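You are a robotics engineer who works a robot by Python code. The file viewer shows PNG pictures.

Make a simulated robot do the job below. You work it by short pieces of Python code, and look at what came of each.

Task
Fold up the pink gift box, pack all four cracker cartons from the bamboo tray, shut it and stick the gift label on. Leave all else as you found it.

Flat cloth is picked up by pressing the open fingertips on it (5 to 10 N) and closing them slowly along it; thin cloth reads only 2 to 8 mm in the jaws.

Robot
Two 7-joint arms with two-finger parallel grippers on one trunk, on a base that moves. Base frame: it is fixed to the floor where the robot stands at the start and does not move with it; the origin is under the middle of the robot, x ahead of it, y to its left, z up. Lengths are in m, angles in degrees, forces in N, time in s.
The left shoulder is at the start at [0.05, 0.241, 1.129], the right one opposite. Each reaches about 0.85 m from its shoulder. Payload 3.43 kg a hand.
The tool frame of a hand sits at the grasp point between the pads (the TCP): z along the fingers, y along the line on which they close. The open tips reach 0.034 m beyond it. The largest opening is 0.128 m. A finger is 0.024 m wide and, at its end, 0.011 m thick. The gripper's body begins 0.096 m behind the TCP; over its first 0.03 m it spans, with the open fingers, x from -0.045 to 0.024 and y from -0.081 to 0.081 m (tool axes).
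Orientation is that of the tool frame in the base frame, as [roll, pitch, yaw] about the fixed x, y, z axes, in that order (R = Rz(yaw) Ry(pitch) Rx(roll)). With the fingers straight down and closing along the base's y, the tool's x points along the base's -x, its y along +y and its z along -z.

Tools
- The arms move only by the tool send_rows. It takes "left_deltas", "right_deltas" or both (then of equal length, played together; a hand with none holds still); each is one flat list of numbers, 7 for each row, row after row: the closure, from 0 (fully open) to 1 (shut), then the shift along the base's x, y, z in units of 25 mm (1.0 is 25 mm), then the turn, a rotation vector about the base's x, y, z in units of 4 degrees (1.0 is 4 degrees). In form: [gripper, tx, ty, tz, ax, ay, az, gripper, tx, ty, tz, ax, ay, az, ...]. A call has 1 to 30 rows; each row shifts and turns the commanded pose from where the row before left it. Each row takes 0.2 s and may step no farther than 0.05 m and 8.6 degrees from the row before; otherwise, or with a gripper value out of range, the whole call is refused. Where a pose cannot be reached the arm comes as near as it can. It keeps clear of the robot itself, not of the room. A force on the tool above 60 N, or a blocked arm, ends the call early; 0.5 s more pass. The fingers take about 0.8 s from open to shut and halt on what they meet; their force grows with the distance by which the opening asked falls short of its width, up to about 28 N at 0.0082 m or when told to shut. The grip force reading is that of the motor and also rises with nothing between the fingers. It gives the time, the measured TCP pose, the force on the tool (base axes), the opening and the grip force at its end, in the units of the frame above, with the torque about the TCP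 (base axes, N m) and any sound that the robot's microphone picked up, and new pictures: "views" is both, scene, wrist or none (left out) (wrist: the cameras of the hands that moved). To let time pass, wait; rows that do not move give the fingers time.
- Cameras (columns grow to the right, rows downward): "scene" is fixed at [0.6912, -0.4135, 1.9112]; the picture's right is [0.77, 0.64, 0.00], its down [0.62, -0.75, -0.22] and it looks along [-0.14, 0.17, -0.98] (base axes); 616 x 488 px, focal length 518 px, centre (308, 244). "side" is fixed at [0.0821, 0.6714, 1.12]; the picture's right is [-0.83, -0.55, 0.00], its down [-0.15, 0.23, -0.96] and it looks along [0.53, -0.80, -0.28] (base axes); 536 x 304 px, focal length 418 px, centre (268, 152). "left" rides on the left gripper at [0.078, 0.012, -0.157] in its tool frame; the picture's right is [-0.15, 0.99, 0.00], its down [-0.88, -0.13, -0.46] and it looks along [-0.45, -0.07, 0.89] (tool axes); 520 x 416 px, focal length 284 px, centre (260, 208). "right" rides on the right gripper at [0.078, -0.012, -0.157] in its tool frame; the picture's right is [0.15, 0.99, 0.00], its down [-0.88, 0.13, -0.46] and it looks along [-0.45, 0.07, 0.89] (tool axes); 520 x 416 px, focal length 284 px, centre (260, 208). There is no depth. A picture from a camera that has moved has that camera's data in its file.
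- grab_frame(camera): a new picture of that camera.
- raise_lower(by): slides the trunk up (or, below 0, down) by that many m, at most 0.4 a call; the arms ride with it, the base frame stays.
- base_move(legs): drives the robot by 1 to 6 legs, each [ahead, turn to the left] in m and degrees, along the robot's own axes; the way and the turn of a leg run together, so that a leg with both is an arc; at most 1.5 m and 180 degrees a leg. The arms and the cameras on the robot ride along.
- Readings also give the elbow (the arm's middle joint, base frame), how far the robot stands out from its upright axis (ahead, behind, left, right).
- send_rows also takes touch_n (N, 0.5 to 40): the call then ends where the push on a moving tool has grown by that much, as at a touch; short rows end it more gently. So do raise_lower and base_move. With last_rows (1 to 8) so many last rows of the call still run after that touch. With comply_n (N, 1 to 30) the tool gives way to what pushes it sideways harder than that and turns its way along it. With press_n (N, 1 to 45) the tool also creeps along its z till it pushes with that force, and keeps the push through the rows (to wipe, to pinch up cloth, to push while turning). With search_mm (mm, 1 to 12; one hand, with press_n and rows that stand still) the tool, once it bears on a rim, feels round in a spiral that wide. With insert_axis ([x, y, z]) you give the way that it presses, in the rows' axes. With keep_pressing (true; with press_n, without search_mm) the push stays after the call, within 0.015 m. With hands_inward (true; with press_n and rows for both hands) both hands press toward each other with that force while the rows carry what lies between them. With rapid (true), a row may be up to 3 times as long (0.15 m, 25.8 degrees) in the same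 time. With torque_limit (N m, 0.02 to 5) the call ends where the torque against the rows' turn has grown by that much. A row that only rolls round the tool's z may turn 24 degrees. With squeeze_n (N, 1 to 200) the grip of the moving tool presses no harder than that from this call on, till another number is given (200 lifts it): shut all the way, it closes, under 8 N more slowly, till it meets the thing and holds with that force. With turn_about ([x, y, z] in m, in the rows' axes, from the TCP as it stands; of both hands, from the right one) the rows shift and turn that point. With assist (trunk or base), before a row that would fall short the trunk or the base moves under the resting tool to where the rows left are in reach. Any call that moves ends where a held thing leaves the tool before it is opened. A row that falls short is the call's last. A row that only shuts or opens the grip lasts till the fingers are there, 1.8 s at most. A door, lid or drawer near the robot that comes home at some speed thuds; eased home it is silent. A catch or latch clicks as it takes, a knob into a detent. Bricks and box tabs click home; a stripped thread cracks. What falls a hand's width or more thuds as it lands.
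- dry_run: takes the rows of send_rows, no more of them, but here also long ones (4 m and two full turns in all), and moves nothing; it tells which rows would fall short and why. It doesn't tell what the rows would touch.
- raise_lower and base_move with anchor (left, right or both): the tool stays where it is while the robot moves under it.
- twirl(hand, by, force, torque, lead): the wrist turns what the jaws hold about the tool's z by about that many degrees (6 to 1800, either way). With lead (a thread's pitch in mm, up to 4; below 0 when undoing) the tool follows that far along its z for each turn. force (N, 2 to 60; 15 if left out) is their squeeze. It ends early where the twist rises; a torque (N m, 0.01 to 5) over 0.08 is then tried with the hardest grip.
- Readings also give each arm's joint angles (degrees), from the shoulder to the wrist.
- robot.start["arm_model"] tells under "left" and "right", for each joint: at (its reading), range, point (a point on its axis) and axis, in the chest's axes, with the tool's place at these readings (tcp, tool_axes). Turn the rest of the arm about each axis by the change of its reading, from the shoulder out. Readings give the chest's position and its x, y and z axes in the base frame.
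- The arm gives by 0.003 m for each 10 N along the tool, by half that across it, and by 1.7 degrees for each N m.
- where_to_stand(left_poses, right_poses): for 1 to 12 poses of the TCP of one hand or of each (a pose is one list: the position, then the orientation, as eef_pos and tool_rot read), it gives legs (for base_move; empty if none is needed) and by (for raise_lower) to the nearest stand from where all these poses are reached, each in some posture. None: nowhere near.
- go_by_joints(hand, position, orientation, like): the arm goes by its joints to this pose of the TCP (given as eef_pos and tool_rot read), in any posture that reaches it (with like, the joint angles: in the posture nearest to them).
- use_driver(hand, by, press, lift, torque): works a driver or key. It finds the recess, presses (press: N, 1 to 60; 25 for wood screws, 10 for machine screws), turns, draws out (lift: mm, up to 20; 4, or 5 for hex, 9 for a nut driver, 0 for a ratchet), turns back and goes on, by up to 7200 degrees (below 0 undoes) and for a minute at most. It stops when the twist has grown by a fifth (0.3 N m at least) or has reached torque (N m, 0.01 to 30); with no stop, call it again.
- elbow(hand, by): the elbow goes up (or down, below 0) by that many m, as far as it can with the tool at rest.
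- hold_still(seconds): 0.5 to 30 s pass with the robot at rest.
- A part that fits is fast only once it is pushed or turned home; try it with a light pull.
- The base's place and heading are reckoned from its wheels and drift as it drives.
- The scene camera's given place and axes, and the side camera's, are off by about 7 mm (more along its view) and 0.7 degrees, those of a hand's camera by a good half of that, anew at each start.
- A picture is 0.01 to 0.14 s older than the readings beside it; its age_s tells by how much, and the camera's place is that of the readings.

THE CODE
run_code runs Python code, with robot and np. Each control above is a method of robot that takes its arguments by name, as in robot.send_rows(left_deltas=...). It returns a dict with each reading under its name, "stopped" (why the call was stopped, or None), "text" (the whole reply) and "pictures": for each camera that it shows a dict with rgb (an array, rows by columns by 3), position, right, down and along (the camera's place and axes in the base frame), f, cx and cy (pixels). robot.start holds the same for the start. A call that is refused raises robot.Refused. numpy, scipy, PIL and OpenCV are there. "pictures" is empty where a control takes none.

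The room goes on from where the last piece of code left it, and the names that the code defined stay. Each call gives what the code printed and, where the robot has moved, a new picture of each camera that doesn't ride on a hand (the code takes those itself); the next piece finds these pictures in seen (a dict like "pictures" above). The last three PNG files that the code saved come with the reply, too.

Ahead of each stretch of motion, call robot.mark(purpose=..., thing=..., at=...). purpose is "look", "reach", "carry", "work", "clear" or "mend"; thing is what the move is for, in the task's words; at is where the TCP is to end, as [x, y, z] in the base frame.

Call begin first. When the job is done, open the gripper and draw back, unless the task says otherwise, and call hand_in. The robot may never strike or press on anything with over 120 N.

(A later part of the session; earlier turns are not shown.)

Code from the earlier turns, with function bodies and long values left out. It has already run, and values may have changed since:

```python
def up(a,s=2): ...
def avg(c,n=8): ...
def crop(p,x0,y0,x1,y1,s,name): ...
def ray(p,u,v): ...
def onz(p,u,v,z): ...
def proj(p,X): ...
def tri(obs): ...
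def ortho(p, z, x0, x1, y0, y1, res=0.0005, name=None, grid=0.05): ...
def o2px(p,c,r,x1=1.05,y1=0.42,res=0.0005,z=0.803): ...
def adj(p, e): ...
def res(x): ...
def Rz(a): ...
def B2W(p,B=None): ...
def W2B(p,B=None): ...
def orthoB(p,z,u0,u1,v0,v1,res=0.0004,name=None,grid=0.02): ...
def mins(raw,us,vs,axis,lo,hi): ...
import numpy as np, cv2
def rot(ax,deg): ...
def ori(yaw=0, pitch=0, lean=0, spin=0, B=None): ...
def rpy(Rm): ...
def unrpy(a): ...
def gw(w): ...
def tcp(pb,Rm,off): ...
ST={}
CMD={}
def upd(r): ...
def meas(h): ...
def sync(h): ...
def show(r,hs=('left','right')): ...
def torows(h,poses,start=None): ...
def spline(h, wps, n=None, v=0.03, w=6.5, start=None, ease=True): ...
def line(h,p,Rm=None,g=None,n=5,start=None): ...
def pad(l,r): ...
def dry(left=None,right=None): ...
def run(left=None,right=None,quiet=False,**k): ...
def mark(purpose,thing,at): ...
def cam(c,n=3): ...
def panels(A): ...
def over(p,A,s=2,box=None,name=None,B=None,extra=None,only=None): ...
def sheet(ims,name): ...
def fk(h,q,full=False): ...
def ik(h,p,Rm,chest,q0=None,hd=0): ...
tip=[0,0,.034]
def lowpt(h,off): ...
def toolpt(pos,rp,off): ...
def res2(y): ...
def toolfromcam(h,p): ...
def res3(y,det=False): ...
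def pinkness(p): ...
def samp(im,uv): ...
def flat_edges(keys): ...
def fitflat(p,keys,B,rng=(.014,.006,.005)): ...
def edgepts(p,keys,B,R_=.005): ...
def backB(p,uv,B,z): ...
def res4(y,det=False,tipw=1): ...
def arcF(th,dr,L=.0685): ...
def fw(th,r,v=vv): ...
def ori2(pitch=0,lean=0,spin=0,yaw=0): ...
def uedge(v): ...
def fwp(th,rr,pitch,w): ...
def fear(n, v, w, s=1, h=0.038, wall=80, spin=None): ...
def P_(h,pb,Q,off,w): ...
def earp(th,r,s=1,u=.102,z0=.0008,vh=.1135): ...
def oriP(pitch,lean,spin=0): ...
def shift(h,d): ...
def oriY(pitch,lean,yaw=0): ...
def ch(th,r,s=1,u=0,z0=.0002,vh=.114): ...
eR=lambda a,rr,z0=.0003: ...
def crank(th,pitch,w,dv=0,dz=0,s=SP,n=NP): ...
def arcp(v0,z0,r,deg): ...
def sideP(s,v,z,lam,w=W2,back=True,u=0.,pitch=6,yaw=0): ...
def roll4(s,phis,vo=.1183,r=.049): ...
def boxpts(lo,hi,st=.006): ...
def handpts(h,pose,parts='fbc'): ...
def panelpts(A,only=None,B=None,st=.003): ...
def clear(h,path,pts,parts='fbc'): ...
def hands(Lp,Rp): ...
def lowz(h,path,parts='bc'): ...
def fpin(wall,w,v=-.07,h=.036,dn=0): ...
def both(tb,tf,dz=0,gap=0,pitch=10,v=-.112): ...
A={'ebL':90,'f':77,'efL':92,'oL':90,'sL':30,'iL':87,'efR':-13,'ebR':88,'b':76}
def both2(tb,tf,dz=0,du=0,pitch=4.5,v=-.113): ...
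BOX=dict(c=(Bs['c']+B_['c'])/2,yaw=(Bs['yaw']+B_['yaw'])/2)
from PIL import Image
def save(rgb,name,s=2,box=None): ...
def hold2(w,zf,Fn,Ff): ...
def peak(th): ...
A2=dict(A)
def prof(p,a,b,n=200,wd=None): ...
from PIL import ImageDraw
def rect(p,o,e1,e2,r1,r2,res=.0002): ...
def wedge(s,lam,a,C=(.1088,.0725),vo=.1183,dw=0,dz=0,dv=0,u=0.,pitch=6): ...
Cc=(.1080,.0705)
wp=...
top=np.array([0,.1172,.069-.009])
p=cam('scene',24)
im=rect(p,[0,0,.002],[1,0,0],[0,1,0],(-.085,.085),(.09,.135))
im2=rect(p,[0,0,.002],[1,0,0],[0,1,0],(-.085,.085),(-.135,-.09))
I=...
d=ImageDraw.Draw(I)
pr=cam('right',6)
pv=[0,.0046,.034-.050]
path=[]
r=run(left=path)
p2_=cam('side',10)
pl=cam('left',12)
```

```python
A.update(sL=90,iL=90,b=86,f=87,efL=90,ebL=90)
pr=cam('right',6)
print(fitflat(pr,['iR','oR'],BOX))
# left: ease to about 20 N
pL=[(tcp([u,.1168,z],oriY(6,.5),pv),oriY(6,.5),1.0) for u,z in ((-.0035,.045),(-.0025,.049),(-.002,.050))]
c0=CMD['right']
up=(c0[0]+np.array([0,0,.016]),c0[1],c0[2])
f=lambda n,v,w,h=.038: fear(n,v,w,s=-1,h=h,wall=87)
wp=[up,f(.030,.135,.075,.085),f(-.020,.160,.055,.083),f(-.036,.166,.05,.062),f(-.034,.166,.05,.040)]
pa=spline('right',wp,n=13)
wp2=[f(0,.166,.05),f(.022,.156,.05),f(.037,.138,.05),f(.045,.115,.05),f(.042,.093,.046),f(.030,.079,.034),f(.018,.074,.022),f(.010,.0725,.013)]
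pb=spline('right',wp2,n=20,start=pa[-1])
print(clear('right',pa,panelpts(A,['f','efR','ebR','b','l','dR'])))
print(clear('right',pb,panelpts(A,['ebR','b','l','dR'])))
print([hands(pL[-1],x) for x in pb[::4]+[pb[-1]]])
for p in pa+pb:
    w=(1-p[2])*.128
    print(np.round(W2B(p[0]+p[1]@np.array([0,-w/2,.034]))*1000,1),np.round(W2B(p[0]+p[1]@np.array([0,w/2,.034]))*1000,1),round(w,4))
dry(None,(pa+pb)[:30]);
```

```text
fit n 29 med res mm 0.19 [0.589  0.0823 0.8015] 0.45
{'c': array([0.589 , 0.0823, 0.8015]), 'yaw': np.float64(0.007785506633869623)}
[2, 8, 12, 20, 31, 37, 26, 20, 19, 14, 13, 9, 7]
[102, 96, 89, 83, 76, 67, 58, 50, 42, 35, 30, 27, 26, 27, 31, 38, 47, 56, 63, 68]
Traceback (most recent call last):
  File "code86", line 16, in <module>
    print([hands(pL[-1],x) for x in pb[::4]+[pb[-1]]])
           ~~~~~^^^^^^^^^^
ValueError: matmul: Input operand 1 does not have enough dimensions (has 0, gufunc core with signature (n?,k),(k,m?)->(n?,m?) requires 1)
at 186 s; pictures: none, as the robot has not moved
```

```python
Bf=fitflat(pr,['iR','oR'],BOX); BOX['c']=Bf['c'].copy(); BOX['yaw']=Bf['yaw']
pa=spline('right',[up,f(.030,.135,.075,.085),f(-.020,.160,.055,.083),f(-.036,.166,.05,.062),f(-.034,.166,.05,.040)],n=12)
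wp2=[f(0,.166,.05),f(.022,.156,.05),f(.037,.138,.05),f(.045,.115,.05),f(.042,.093,.046),f(.030,.079,.034),f(.018,.074,.022),f(.010,.0725,.013)]
pb=spline('right',wp2,n=18,start=pa[-1])
print(clear('right',pa,panelpts(A,['f','efR','ebR','b','l','dR'])))
print(hands([pL[-1]]*len(pb),pb))
for p in pa+pb:
    w=(1-p[2])*.128
    print(np.round(W2B(p[0]+p[1]@np.array([0,-w/2,.034]))*1000,1),np.round(W2B(p[0]+p[1]@np.array([0,w/2,.034]))*1000,1),round(w,4))
dry(None,(pa+pb)[:30]);
print(np.round(W2B(pL[-1][0])*1000,1),np.round(W2B(CMD['left'][0])*1000,1))
```

```text
fit n 29 med res mm 0.19 [0.589  0.0823 0.8015] 0.45
[3, 8, 13, 24, 36, 31, 22, 19, 16, 13, 9, 7]
[124, 119, 114, 109, 104, 96, 88, 79, 70, 60, 51, 43, 36, 31, 29, 31, 34, 35]
[ -78.4 -114.2   72.6] [  23.9 -113.4   70. ] 0.1023
[ -78.3 -114.7   77.7] [  20.5 -114.    76.2] 0.0988
[ -85.5 -117.9   80.7] [   7.2 -117.4   80.8] 0.0927
[ -99.5 -123.6   82.7] [ -13.3 -123.3   84.5] 0.0861
[-115.4 -130.7   83.6] [ -36.2 -130.6   86.8] 0.0793
[-127.9 -138.    83.5] [ -55.8 -138.    87.3] 0.0722
[-139.9 -147.9   82.8] [ -74.9 -147.9   86.2] 0.0651
[-150.  -157.2   81. ] [ -92.  -157.2   84.1] 0.0581
[-157.9 -162.7   75.5] [-104.6 -162.7   78.3] 0.0533
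[-163.2 -165.9   60.8] [-112.8 -165.9   63.4] 0.0505
[-162.8 -166.    48.2] [-112.8 -166.    50.8] 0.05
[-160.  -166.    36.5] [-110.  -166.    39.2] 0.05
[-153.  -166.    36.4] [-103.  -166.    39.1] 0.05
[-145.3 -166.1   36.4] [ -95.4 -166.1   39. ] 0.05
[-137.1 -166.1   36.3] [ -87.2 -166.1   39. ] 0.05
[-128.6 -166.    36.3] [ -78.7 -166.    38.9] 0.05
[-119.7 -164.9   36.5] [ -69.7 -164.9   39.1] 0.05
[-110.5 -160.4   37.1] [ -60.6 -160.4   39.7] 0.05
[-102.4 -154.8   37.6] [ -52.5 -154.8   40.2] 0.05
[ -95.2 -147.4   37.9] [ -45.2 -147.4   40.6] 0.05
[ -89.3 -138.7   38.2] [ -39.4 -138.7   40.9] 0.05
[ -84.8 -129.5   38.5] [ -34.8 -129.5   41.1] 0.05
[ -81.5 -119.6   38.7] [ -31.5 -119.6   41.3] 0.05
[ -80.5 -109.7   38.7] [ -31.6 -109.7   41.3] 0.049
[-80.1 -99.9  38.7] [-32.9 -99.9  41.2] 0.0473
[-79.4 -90.7  38.8] [-35.4 -90.7  41.1] 0.0442
[-79.5 -82.2  38.8] [-42.4 -82.2  40.7] 0.0372
[-80.  -76.3  38.7] [-51.3 -76.3  40.2] 0.0287
[-79.9 -73.4  38.7] [-60.2 -73.4  39.8] 0.0197
[-79.  -72.5  38.8] [-66.  -72.5  39.5] 0.013
DRY every row is in reach
[ -2.7 112.3  34. ] [ -5.2 112.3  25. ]
at 186 s; pictures: scene, side
```

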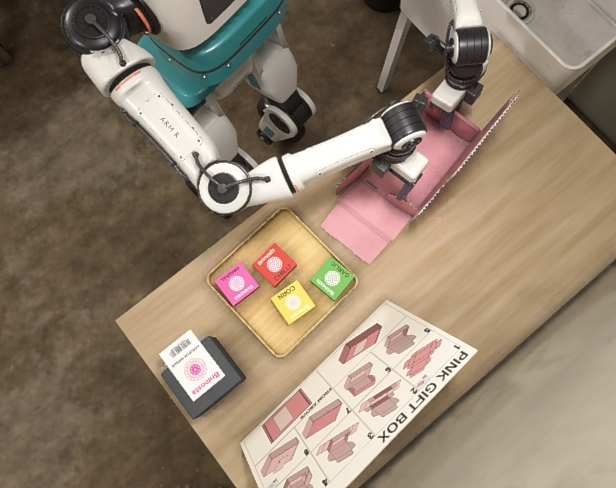

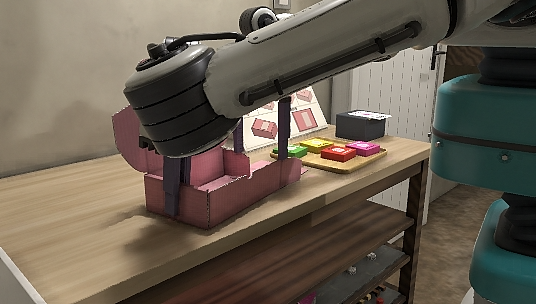

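```python
mark('reach','pink gift box front right ear',pa[-1][0])
r=run(left=pL+[pL[-1]]*(len(pa)-len(pL)),right=pa)
A.update(b=85,f=85)
pr=cam('right',4); over(pr,A,2.4,None,name='ro.png')
p2_=cam('side',6); over(p2_,A,6,(110,120,330,240),name='do.png');
```

```text
t 190.2 stopped None
  left tipB [  3.3 112.3  12.1] err [ 1.9 -0.2 11.9] 1.0 F_B [-5.3  0.8 21.2] T [0.04, -0.5, 0.0] w 0.0087 27.5 q [60.1, 35.0, -66.0, 89.8, -119.6, 90.9, -131.3]
  right tipB [-133.9 -166.3   40.7] err [ 1.2 -0.3  2.9] 0.3 F_B [ 0.5 -0.7  0.4] T [-0.02, 0.03, 0.03] w 0.0509 0.1 q [67.7, 29.6, -79.8, 112.6, -111.1, 95.6, -10.2]
  TEXT ["left joints allow a turn about the tool's z of: [40.0, -330.0]", "right joints allow a turn about the tool's z of: [190.0, -160.0]"]
at 190 s; pictures: scene, side, ro.png, do.png
```

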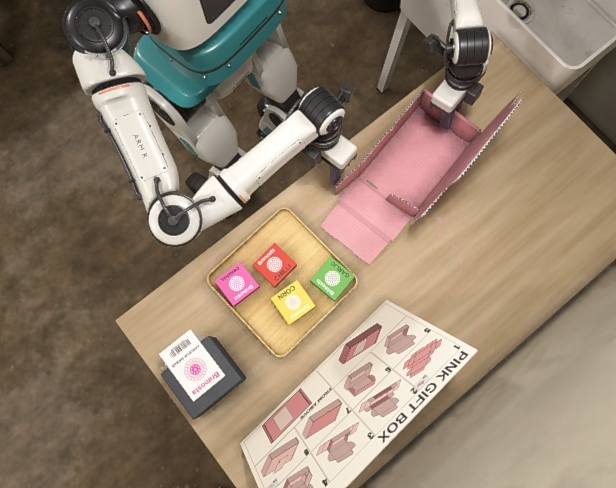

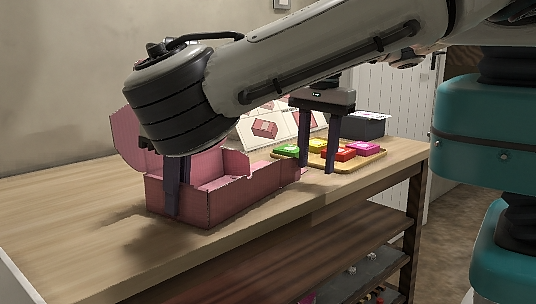

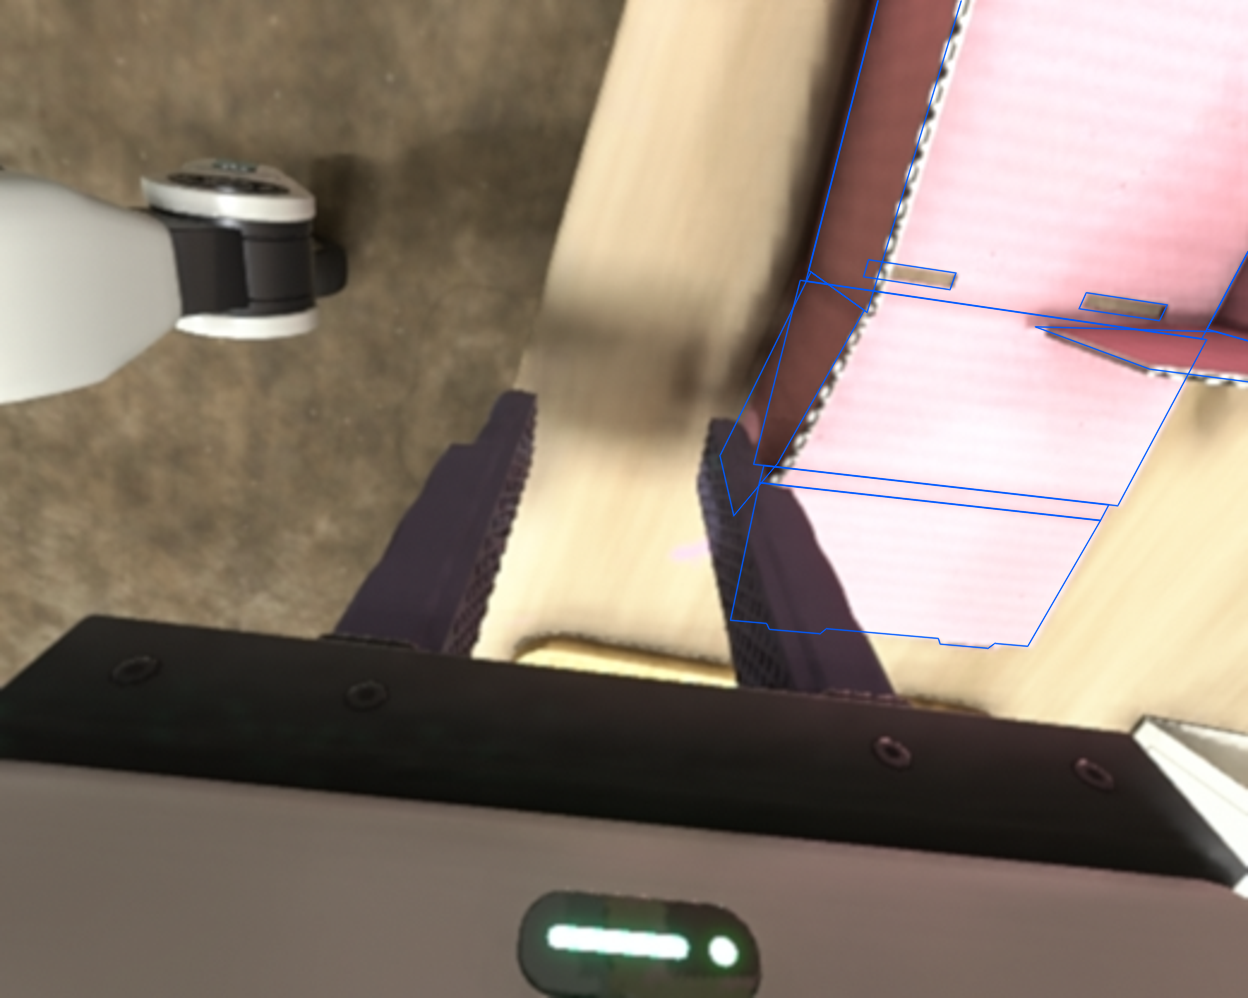

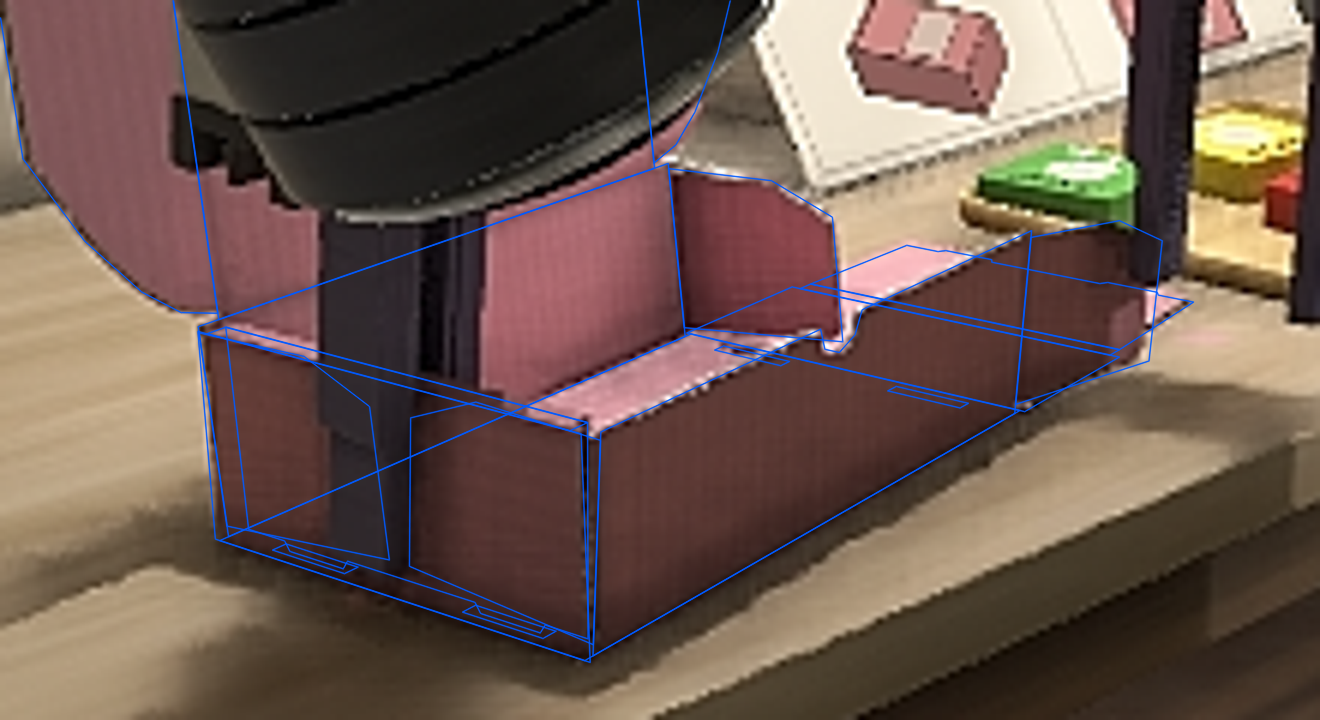

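```python
mark('work','pink gift box front right ear',pb[-1][0])
pb2=[(p,R,g) for (p,R,_),g in zip(pb,[x[2] for x in pb[1:]]+[pb[-1][2]])]
r=run(right=pb2+[pb2[-1]])
print(ST['left_contact_force'],ST['left_wrist_torque'])
A.update(b=86,f=86,efR=165)
pr=cam('right',4); over(pr,A,2.4,None,name='ro.png');
```

```text
t 194.8 stopped None
  right tipB [-70.6 -72.3  40.7] err [1.8 0.3 1.5] 0.2 F_B [1.3 0.3 0. ] T [0.04, -0.02, -0.03] w 0.0132 0.9 q [71.7, 9.9, -80.9, 87.1, -111.4, 94.0, -15.6]
  TEXT ["right joints allow a turn about the tool's z of: [200.0, -160.0]"]
[-0.2, 2.1, 21.3] [0.03, 0.3, 0.13]
at 195 s; pictures: scene, side, ro.png
```

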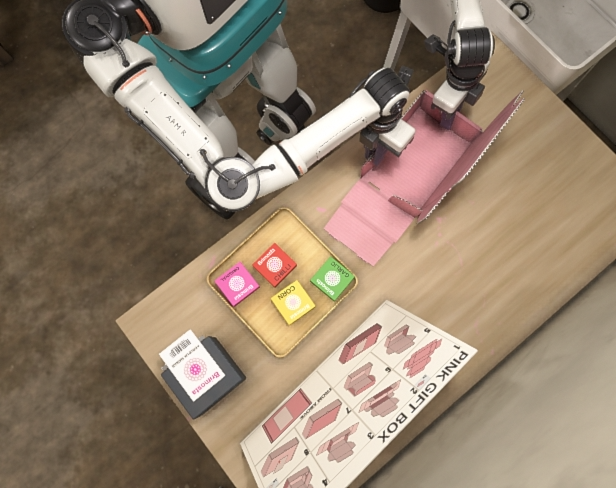

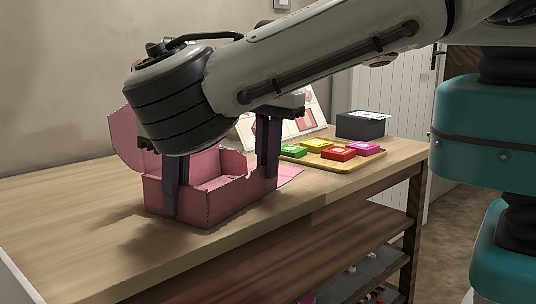

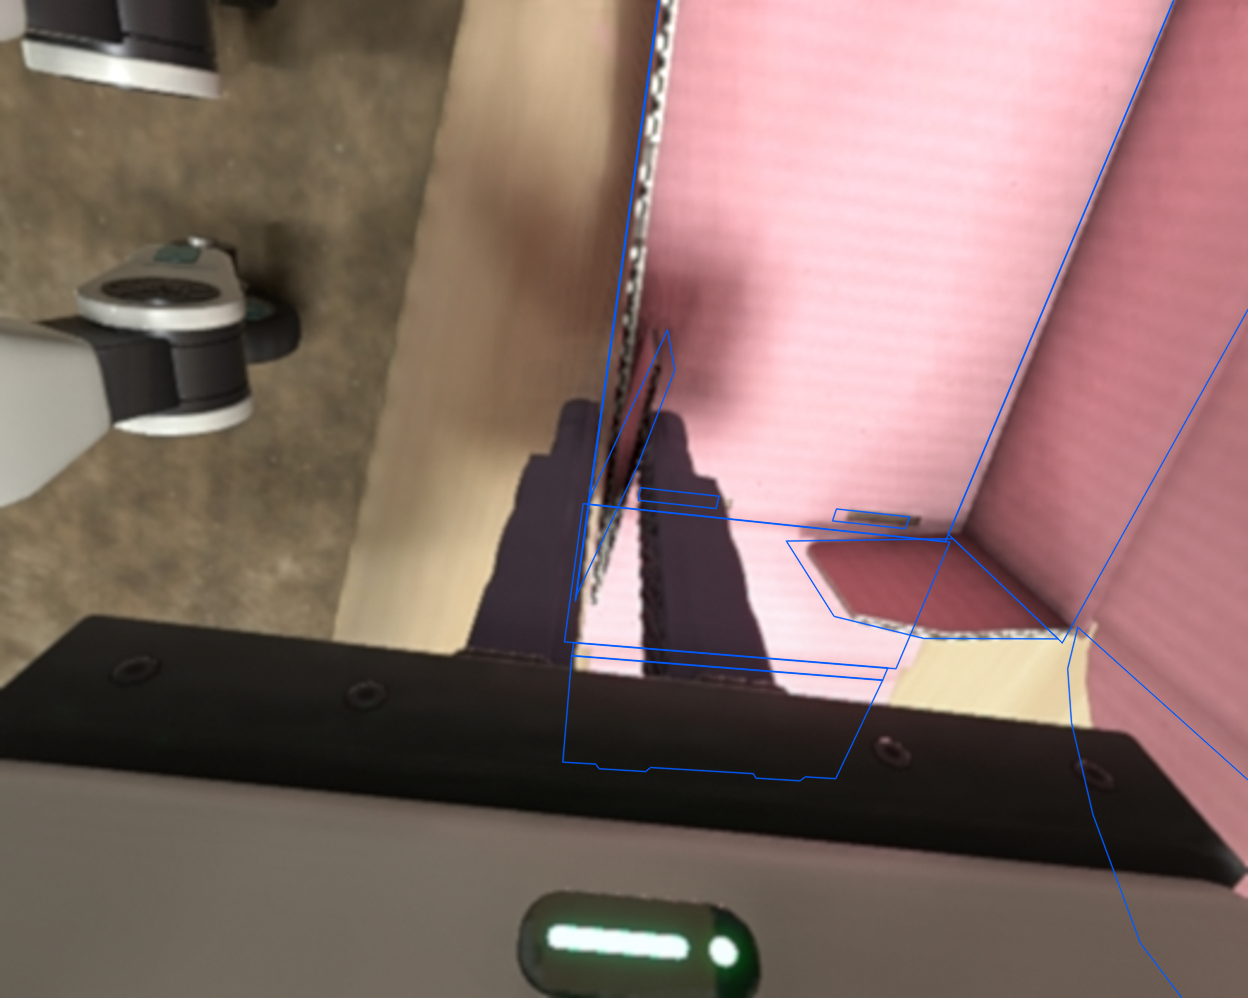

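```python
import linecache
ks=[k for k in linecache.cache if k.startswith('code')]
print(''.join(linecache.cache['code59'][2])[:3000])
s8=''.join(linecache.cache['code8'][2]); i=s8.find('def spline('); print(s8[i:i+2600])
ps_=cam('scene',8)
Bf=fitflat(ps_,['iR','oR'],BOX)
print(lowpt('left',tip),ST['left_tool_rot'])
over(ps_,A,5,(310,70,540,280),name='s.png',B=Bf);
```

```text
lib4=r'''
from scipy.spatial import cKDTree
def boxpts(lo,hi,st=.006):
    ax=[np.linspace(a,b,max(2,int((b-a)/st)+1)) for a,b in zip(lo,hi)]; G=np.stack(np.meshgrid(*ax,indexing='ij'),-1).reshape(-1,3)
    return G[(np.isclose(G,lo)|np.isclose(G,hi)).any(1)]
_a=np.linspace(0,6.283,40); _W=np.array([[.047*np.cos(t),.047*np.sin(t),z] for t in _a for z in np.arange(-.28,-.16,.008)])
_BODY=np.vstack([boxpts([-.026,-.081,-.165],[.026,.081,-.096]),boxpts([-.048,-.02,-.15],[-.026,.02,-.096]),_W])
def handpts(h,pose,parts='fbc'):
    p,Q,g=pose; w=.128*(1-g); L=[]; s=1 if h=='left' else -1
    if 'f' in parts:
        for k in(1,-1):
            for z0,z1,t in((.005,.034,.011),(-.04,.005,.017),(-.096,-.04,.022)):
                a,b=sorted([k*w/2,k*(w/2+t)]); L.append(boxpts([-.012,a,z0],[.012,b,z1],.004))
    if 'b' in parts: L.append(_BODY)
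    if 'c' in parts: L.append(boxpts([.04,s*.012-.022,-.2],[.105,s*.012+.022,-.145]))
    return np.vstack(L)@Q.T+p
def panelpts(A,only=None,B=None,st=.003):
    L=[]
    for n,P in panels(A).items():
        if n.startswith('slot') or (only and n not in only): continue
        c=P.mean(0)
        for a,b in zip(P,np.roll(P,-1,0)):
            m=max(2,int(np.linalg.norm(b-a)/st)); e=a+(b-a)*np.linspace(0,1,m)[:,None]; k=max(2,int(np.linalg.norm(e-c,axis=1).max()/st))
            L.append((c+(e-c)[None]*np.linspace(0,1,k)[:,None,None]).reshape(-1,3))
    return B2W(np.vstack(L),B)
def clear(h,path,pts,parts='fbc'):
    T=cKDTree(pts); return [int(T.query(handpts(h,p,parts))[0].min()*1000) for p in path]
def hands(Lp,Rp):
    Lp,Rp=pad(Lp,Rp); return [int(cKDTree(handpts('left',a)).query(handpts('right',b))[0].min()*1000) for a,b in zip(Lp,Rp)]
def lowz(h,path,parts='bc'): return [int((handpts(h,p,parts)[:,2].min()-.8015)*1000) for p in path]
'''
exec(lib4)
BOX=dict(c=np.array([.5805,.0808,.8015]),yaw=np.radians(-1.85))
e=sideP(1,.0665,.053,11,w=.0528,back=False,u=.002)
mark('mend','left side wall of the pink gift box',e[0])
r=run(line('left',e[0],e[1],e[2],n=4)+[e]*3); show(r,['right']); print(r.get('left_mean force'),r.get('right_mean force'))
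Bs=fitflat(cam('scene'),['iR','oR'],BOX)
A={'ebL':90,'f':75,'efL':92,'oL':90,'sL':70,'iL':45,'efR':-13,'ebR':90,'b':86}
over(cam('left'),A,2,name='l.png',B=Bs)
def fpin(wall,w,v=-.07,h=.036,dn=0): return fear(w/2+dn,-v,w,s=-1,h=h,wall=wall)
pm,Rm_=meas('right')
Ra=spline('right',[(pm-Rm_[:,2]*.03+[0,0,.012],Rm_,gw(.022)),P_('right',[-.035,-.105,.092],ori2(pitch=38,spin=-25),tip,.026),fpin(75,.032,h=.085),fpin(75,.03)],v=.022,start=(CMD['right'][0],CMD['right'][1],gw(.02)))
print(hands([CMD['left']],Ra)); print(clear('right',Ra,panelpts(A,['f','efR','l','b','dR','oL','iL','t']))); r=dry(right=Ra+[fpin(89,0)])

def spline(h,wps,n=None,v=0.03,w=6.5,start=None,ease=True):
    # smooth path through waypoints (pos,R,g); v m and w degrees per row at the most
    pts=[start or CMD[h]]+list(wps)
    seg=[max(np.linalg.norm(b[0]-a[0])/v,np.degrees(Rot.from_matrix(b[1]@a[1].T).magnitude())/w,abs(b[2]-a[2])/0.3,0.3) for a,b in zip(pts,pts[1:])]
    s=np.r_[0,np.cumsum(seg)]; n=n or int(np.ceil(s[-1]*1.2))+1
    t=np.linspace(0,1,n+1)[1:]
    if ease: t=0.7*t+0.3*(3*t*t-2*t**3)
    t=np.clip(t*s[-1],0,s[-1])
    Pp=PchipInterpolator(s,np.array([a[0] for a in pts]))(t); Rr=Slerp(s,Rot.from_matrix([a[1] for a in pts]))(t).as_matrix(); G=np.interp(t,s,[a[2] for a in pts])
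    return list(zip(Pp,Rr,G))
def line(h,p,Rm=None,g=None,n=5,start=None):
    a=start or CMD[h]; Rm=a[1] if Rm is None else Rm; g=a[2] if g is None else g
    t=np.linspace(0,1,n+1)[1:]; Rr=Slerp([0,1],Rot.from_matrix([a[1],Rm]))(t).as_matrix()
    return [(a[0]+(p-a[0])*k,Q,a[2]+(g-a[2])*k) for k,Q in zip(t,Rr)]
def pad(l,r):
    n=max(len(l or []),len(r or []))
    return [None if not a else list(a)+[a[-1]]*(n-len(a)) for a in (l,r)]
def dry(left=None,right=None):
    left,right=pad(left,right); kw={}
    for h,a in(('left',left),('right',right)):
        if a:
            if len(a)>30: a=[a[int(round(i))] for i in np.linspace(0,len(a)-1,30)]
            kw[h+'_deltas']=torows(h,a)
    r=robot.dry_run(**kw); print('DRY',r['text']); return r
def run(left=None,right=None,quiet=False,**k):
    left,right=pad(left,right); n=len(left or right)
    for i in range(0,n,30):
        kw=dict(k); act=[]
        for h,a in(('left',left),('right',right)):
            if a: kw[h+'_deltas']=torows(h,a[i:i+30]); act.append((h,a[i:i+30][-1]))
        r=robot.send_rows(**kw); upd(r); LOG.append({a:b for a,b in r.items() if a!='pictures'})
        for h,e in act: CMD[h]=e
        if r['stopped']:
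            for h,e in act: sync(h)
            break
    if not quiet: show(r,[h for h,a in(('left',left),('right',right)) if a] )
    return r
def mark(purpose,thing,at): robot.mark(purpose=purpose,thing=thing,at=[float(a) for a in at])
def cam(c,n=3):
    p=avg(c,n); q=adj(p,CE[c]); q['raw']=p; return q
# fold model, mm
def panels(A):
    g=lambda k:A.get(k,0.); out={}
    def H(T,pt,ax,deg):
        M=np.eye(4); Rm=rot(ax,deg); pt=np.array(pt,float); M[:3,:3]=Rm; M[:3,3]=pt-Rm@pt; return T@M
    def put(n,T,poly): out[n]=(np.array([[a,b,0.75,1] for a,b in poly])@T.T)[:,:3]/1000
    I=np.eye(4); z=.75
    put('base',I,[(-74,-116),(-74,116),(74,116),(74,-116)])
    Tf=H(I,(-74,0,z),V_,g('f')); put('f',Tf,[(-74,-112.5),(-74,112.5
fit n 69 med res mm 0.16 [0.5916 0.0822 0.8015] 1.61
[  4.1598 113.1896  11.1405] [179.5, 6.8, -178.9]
at 195 s; pictures: s.png
```

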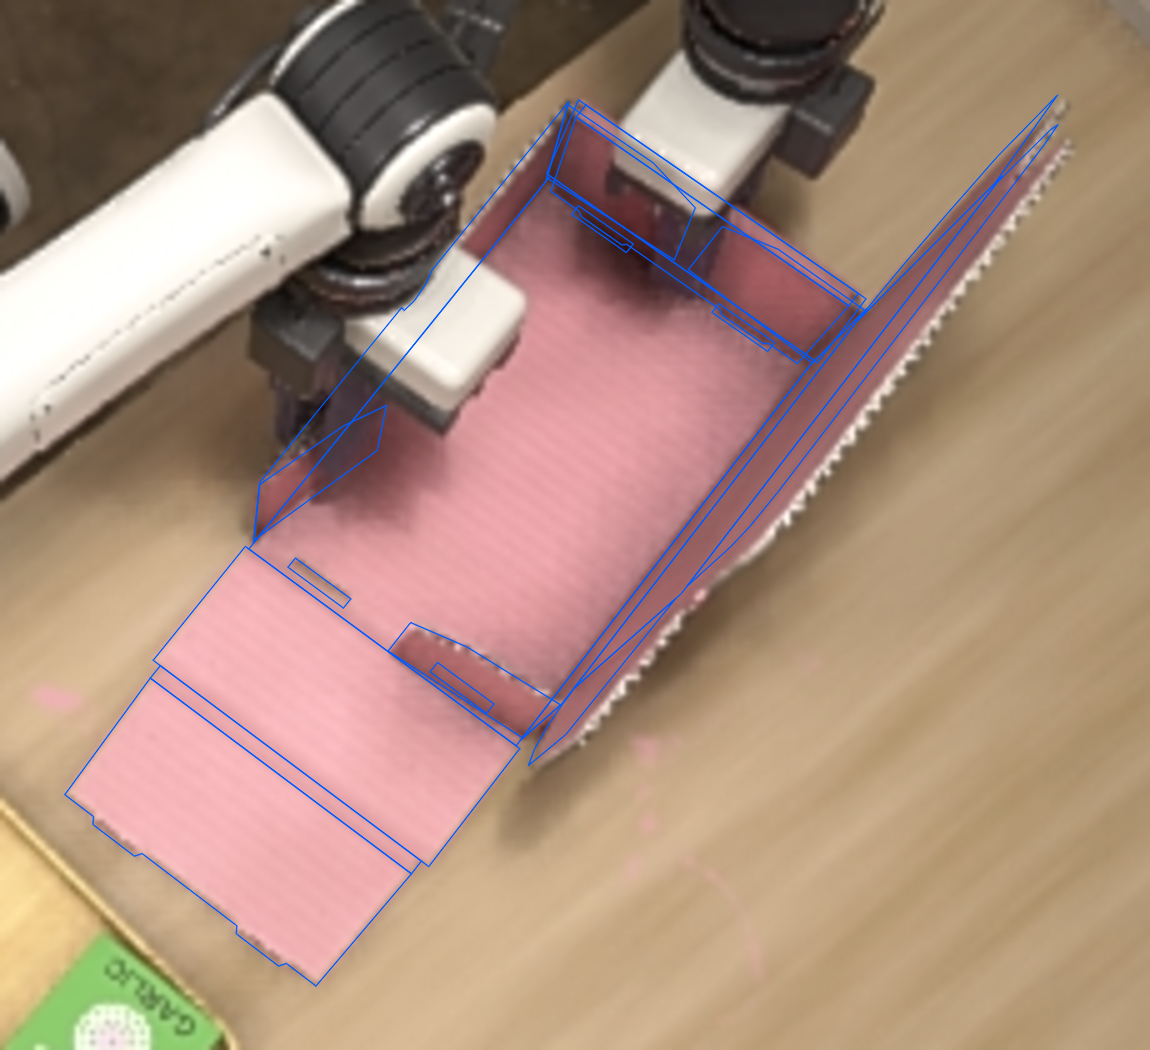

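```python
BOX['c']=Bf['c'].copy(); BOX['yaw']=Bf['yaw']
A.update(b=84.5,f=85,efR=93)
pLm,RLm=meas('left'); LC=CMD['left']; Loff=LC[0]-pLm
print(np.round(Loff*1000,1))
PV=B2W(np.array([0,.117,0])); AX=Rz(BOX['yaw'])[:,0]
def tiltL(th,press=1.,extra=0):
    Rt=rot(AX,-th); Rq=rot(AX,-th+extra)
    tipc=pLm+RLm[:,2]*.005          # middle of the pinch
    pc=PV+Rt@(tipc-PV)
    return (pc+Rq@(pLm-tipc)+Loff*press,Rq@LC[1],1.0)
def tiltpts(P,th): return PV+(P-PV)@rot(AX,-th).T
def Bpos(E,lam,c,gap=0):
    l=np.radians(lam); return -(E[0]+c*np.sin(l)-gap*np.cos(l)),E[1]-c*np.cos(l)-gap*np.sin(l)
E0=(-.2525,.055); c0=CMD['right']
up1=(c0[0]+[0.002,0,.022],c0[1],gw(.020)); up2=(c0[0]+[0.004,-.004,.048],c0[1],gw(.022))
mid=P_('right',[-.04,-.19,.105],ori2(pitch=5,lean=14,spin=-42),tip,.012)
app=sideP(-1,*Bpos(E0,38,-.034,.011),37,w=.002)
stp=sideP(-1,*Bpos(E0,38,.016,.008),38,w=.002)
pa=spline('right',[up1,up2,mid,app,stp],n=26)
ks_=np.clip((np.arange(1,27)-9)/11,0,1); ths=9*(3*ks_**2-2*ks_**3)
pl_=[tiltL(t,1-.35*min(1,t/3)) for t in ths]
P_all=panelpts(A,['f','ebR','b','l','dR','t','oR','sR','iR'])
print([clear('right',[p],tiltpts(P_all,t))[0] for p,t in zip(pa,ths)])
print(lowz('right',pa,'f'),lowz('right',pa,'bc')); print(hands(pl_,pa))
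dry(pl_,pa);
```

```text
[ -2.8  -0.5 -10.9]
[4, 5, 18, 20, 23, 24, 27, 29, 35, 45, 56, 67, 77, 75, 65, 54, 43, 35, 33, 34, 33, 32, 31, 22, 10, 8]
[53, 72, 86, 89, 91, 93, 95, 97, 98, 98, 99, 99, 99, 99, 97, 95, 92, 88, 83, 78, 72, 66, 59, 49, 35, 21] [180, 199, 212, 214, 215, 216, 217, 216, 216, 215, 213, 211, 209, 204, 198, 191, 182, 173, 164, 153, 142, 131, 120, 109, 94, 79]
[42, 40, 44, 54, 67, 82, 99, 116, 128, 141, 156, 172, 188, 207, 229, 253, 276, 293, 309, 321, 331, 337, 340, 337, 328, 318]
DRY every row is in reach
at 195 s; pictures: scene, side
```

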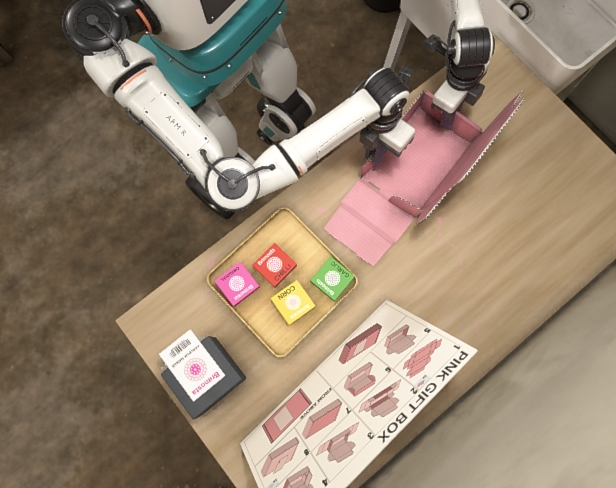

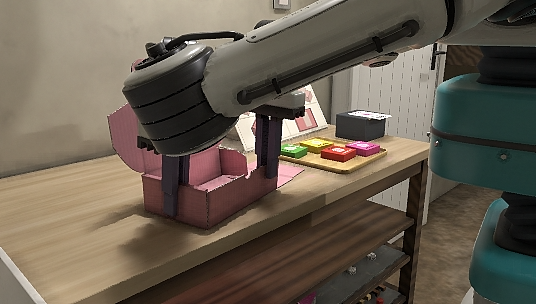

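```python
mark('reach','pink gift box right side wall',pa[-1][0])
r=run(left=pl_[:23],right=pa[:23])
def overT(p,A,th,s,box,name):
    # overlay for the tilted box: turn the camera the other way instead
    Rt=rot(AX,th); q=dict(p); q['position']=PV+Rt@(np.array(p['position'])-PV)
    for k in('right','down','along'): q[k]=Rt@np.array(p[k])
    return over(q,A,s,box,name=name)
pr=cam('right',4); overT(pr,A,8.5,2.4,None,'ro.png')
p2_=cam('side',6); overT(p2_,A,8.5,6,(110,110,340,240),'do.png');
```

```text
t 199.9 stopped None
  left tipB [  3.5 116.2  13. ] err [1.5 1.7 8.5] 0.6 F_B [-0.8  0.7 12.7] T [0.06, -0.17, 0.09] w 0.0087 28.4 q [57.0, 39.8, -61.5, 90.0, -113.2, 84.6, -135.9]
  right tipB [   2.  -288.8   69.3] err [1.2 0.4 1.1] 0.2 F_B [-0.3  0.2  0.3] T [0.02, -0.01, 0.0] w 0.0 22.0 q [59.0, 50.7, -60.1, 78.7, -76.0, 73.4, -165.3]
  TEXT ["left joints allow a turn about the tool's z of: [40.0, -340.0]", "right joints allow a turn about the tool's z of: [340.0, 0.0]"]
at 200 s; pictures: scene, side, ro.png, do.png
```

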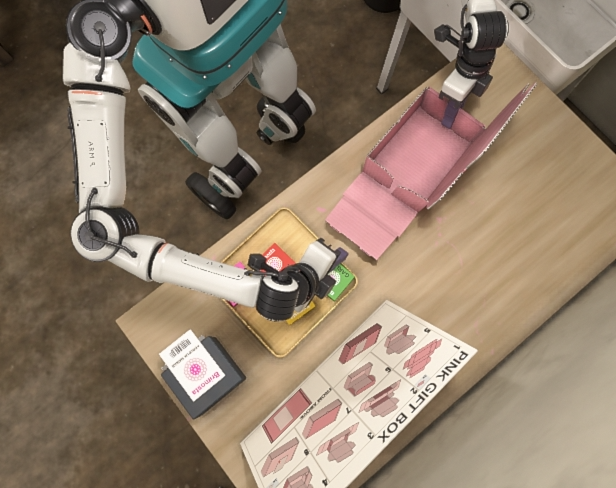

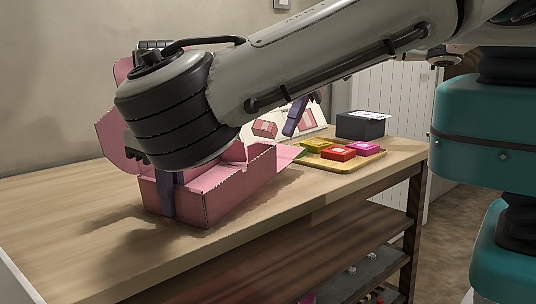

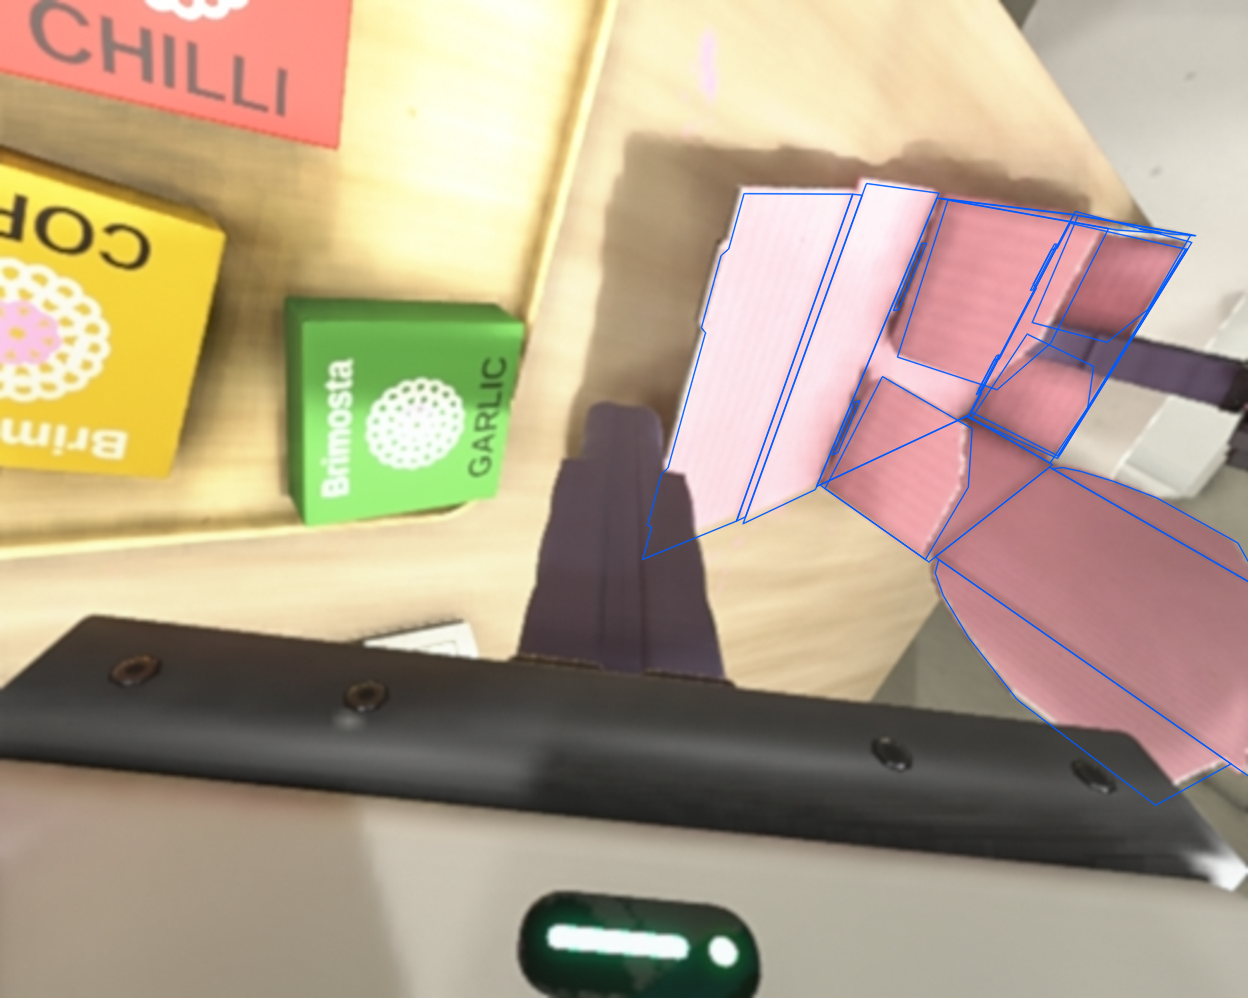

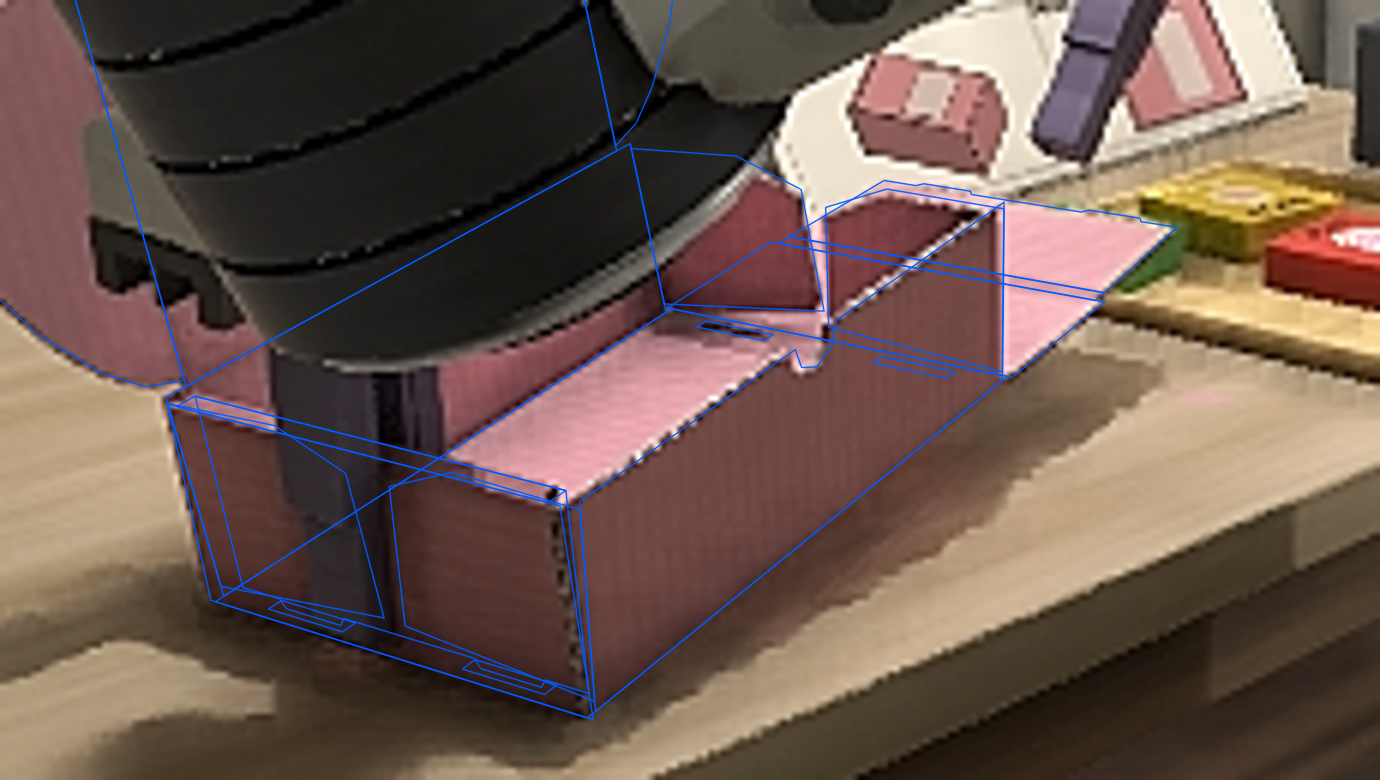

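```python
def Eof(th,al):
    t=np.radians(th); a=np.radians(th+al); return (.117-.233*np.cos(t)-.1405*np.cos(a),.233*np.sin(t)+.001+.1405*np.sin(a))
seq=[(8.4,0,38,.002),(7.7,3.5,38,.002),(6.4,9,37,.002),(4.6,16,36,.002),(2.6,23,35,.002),(1,30,33,.004),(0,37,32,.010),(0,45,30,.018),(0,54,28,.027),(0,63,27,.036)]
R1=[sideP(-1,*Bpos(E0,38,c,.008),38,w=.002) for c in (-.018,-.002,.011)]
R1+=[sideP(-1,*Bpos(Eof(8.4,0),38,.016,.004),38,w=.002)]
R2=[sideP(-1,*Bpos(Eof(t,a),l,.016 if a<40 else .014),l,w=w) for t,a,l,w in seq]
R3=[sideP(-1,*arcp(.116,.001,.126,a),l,w=w) for a,l,w in ((72,27,.045),(81,26,.054),(89,26,.06),(96,25,.06))]
R4=[sideP(-1,*arcp(.116,.069,.058,a),l) for a,l in ((112,24),(124,22),(136,20))]
Rp=R1+R2+R3+R4
Lp=[tiltL(9,.65)]*len(R1)+[tiltL(t*9/8.4,.65+.35*(1-t/8.4),extra=min(1,a/45)) for t,a,l,w in seq]
for p in Rp:
    w=(1-p[2])*.128
    print(np.round(W2B(p[0]+p[1]@np.array([0,w/2+.009,.0325]))*1000,1),round(w,4))
print(lowz('right',Rp,'f')); print(clear('right',Rp,panelpts(A,['b','l','dR','t'])))
d=dry(Lp,Rp)
if 'short' not in d['text']:
    mark('work','pink gift box right side wall',Rp[-1][0])
    r=run(left=Lp,right=Rp+[Rp[-1]])
    A.update(oR=90,sR=35,iR=15,efR=92,ebR=90)
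    pr=cam('right',4); over(pr,A,2.4,None,name='ro.png')
    p2_=cam('side',6); over(p2_,A,6,(110,110,340,240),name='do.png');
```

```text
[   0.  -269.9   64.3] 0.002
[   0.  -260.    51.7] 0.002
[  -0.  -252.    41.4] 0.002
[  -0.  -245.8   40.5] 0.002
[  -0.  -242.6   43. ] 0.002
[  -0.  -241.9   46.9] 0.002
[   0.  -240.4   51.5] 0.002
[  -0.  -237.4   56.2] 0.002
[  -0.  -233.3   59.2] 0.002
[   0.  -227.7   64. ] 0.004
[   0.  -219.7   72. ] 0.01
[   0.  -208.3   88.2] 0.018
[  -0.  -192.   102.3] 0.027
[   0.  -173.4  113.7] 0.036
[  -0.  -154.9  120.8] 0.045
[  -0.  -135.7  125.4] 0.054
[   0.  -118.2  127. ] 0.06
[  -0.  -102.8  126.3] 0.06
[  0.  -94.3 122.8] 0.06
[  0.  -83.6 117.1] 0.06
[  0.  -74.3 109.3] 0.06
[48, 35, 25, 24, 27, 31, 35, 40, 44, 48, 53, 66, 77, 85, 88, 90, 89, 90, 87, 84, 79]
[143, 140, 137, 132, 130, 129, 126, 122, 118, 112, 104, 93, 81, 74, 72, 72, 72, 71, 69, 66, 62]
DRY every row is in reach
t 204.4 stopped None
  left tipB [  3.6 112.   11.3] err [ 2.6 -0.7 11.1] 1.1 F_B [ 0.8  1.9 20.1] T [-0.2, 0.11, 0.02] w 0.0087 27.6 q [60.6, 34.7, -66.4, 89.0, -119.4, 91.1, -131.1]
  right tipB [   4.3 -111.1   97.4] err [ 2.6 -0.7  2.7] 0.3 F_B [ 0.6 -0.5  1.5] T [0.08, 0.02, 0.01] w 0.0595 0.1 q [73.6, 25.8, -72.6, 85.3, -98.8, 78.7, -126.8]
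  TEXT ["left joints allow a turn about the tool's z of: [40.0, -330.0]", "right joints allow a turn about the tool's z of: [320.0, -40.0]"]
at 204 s; pictures: scene, side, ro.png, do.png
```

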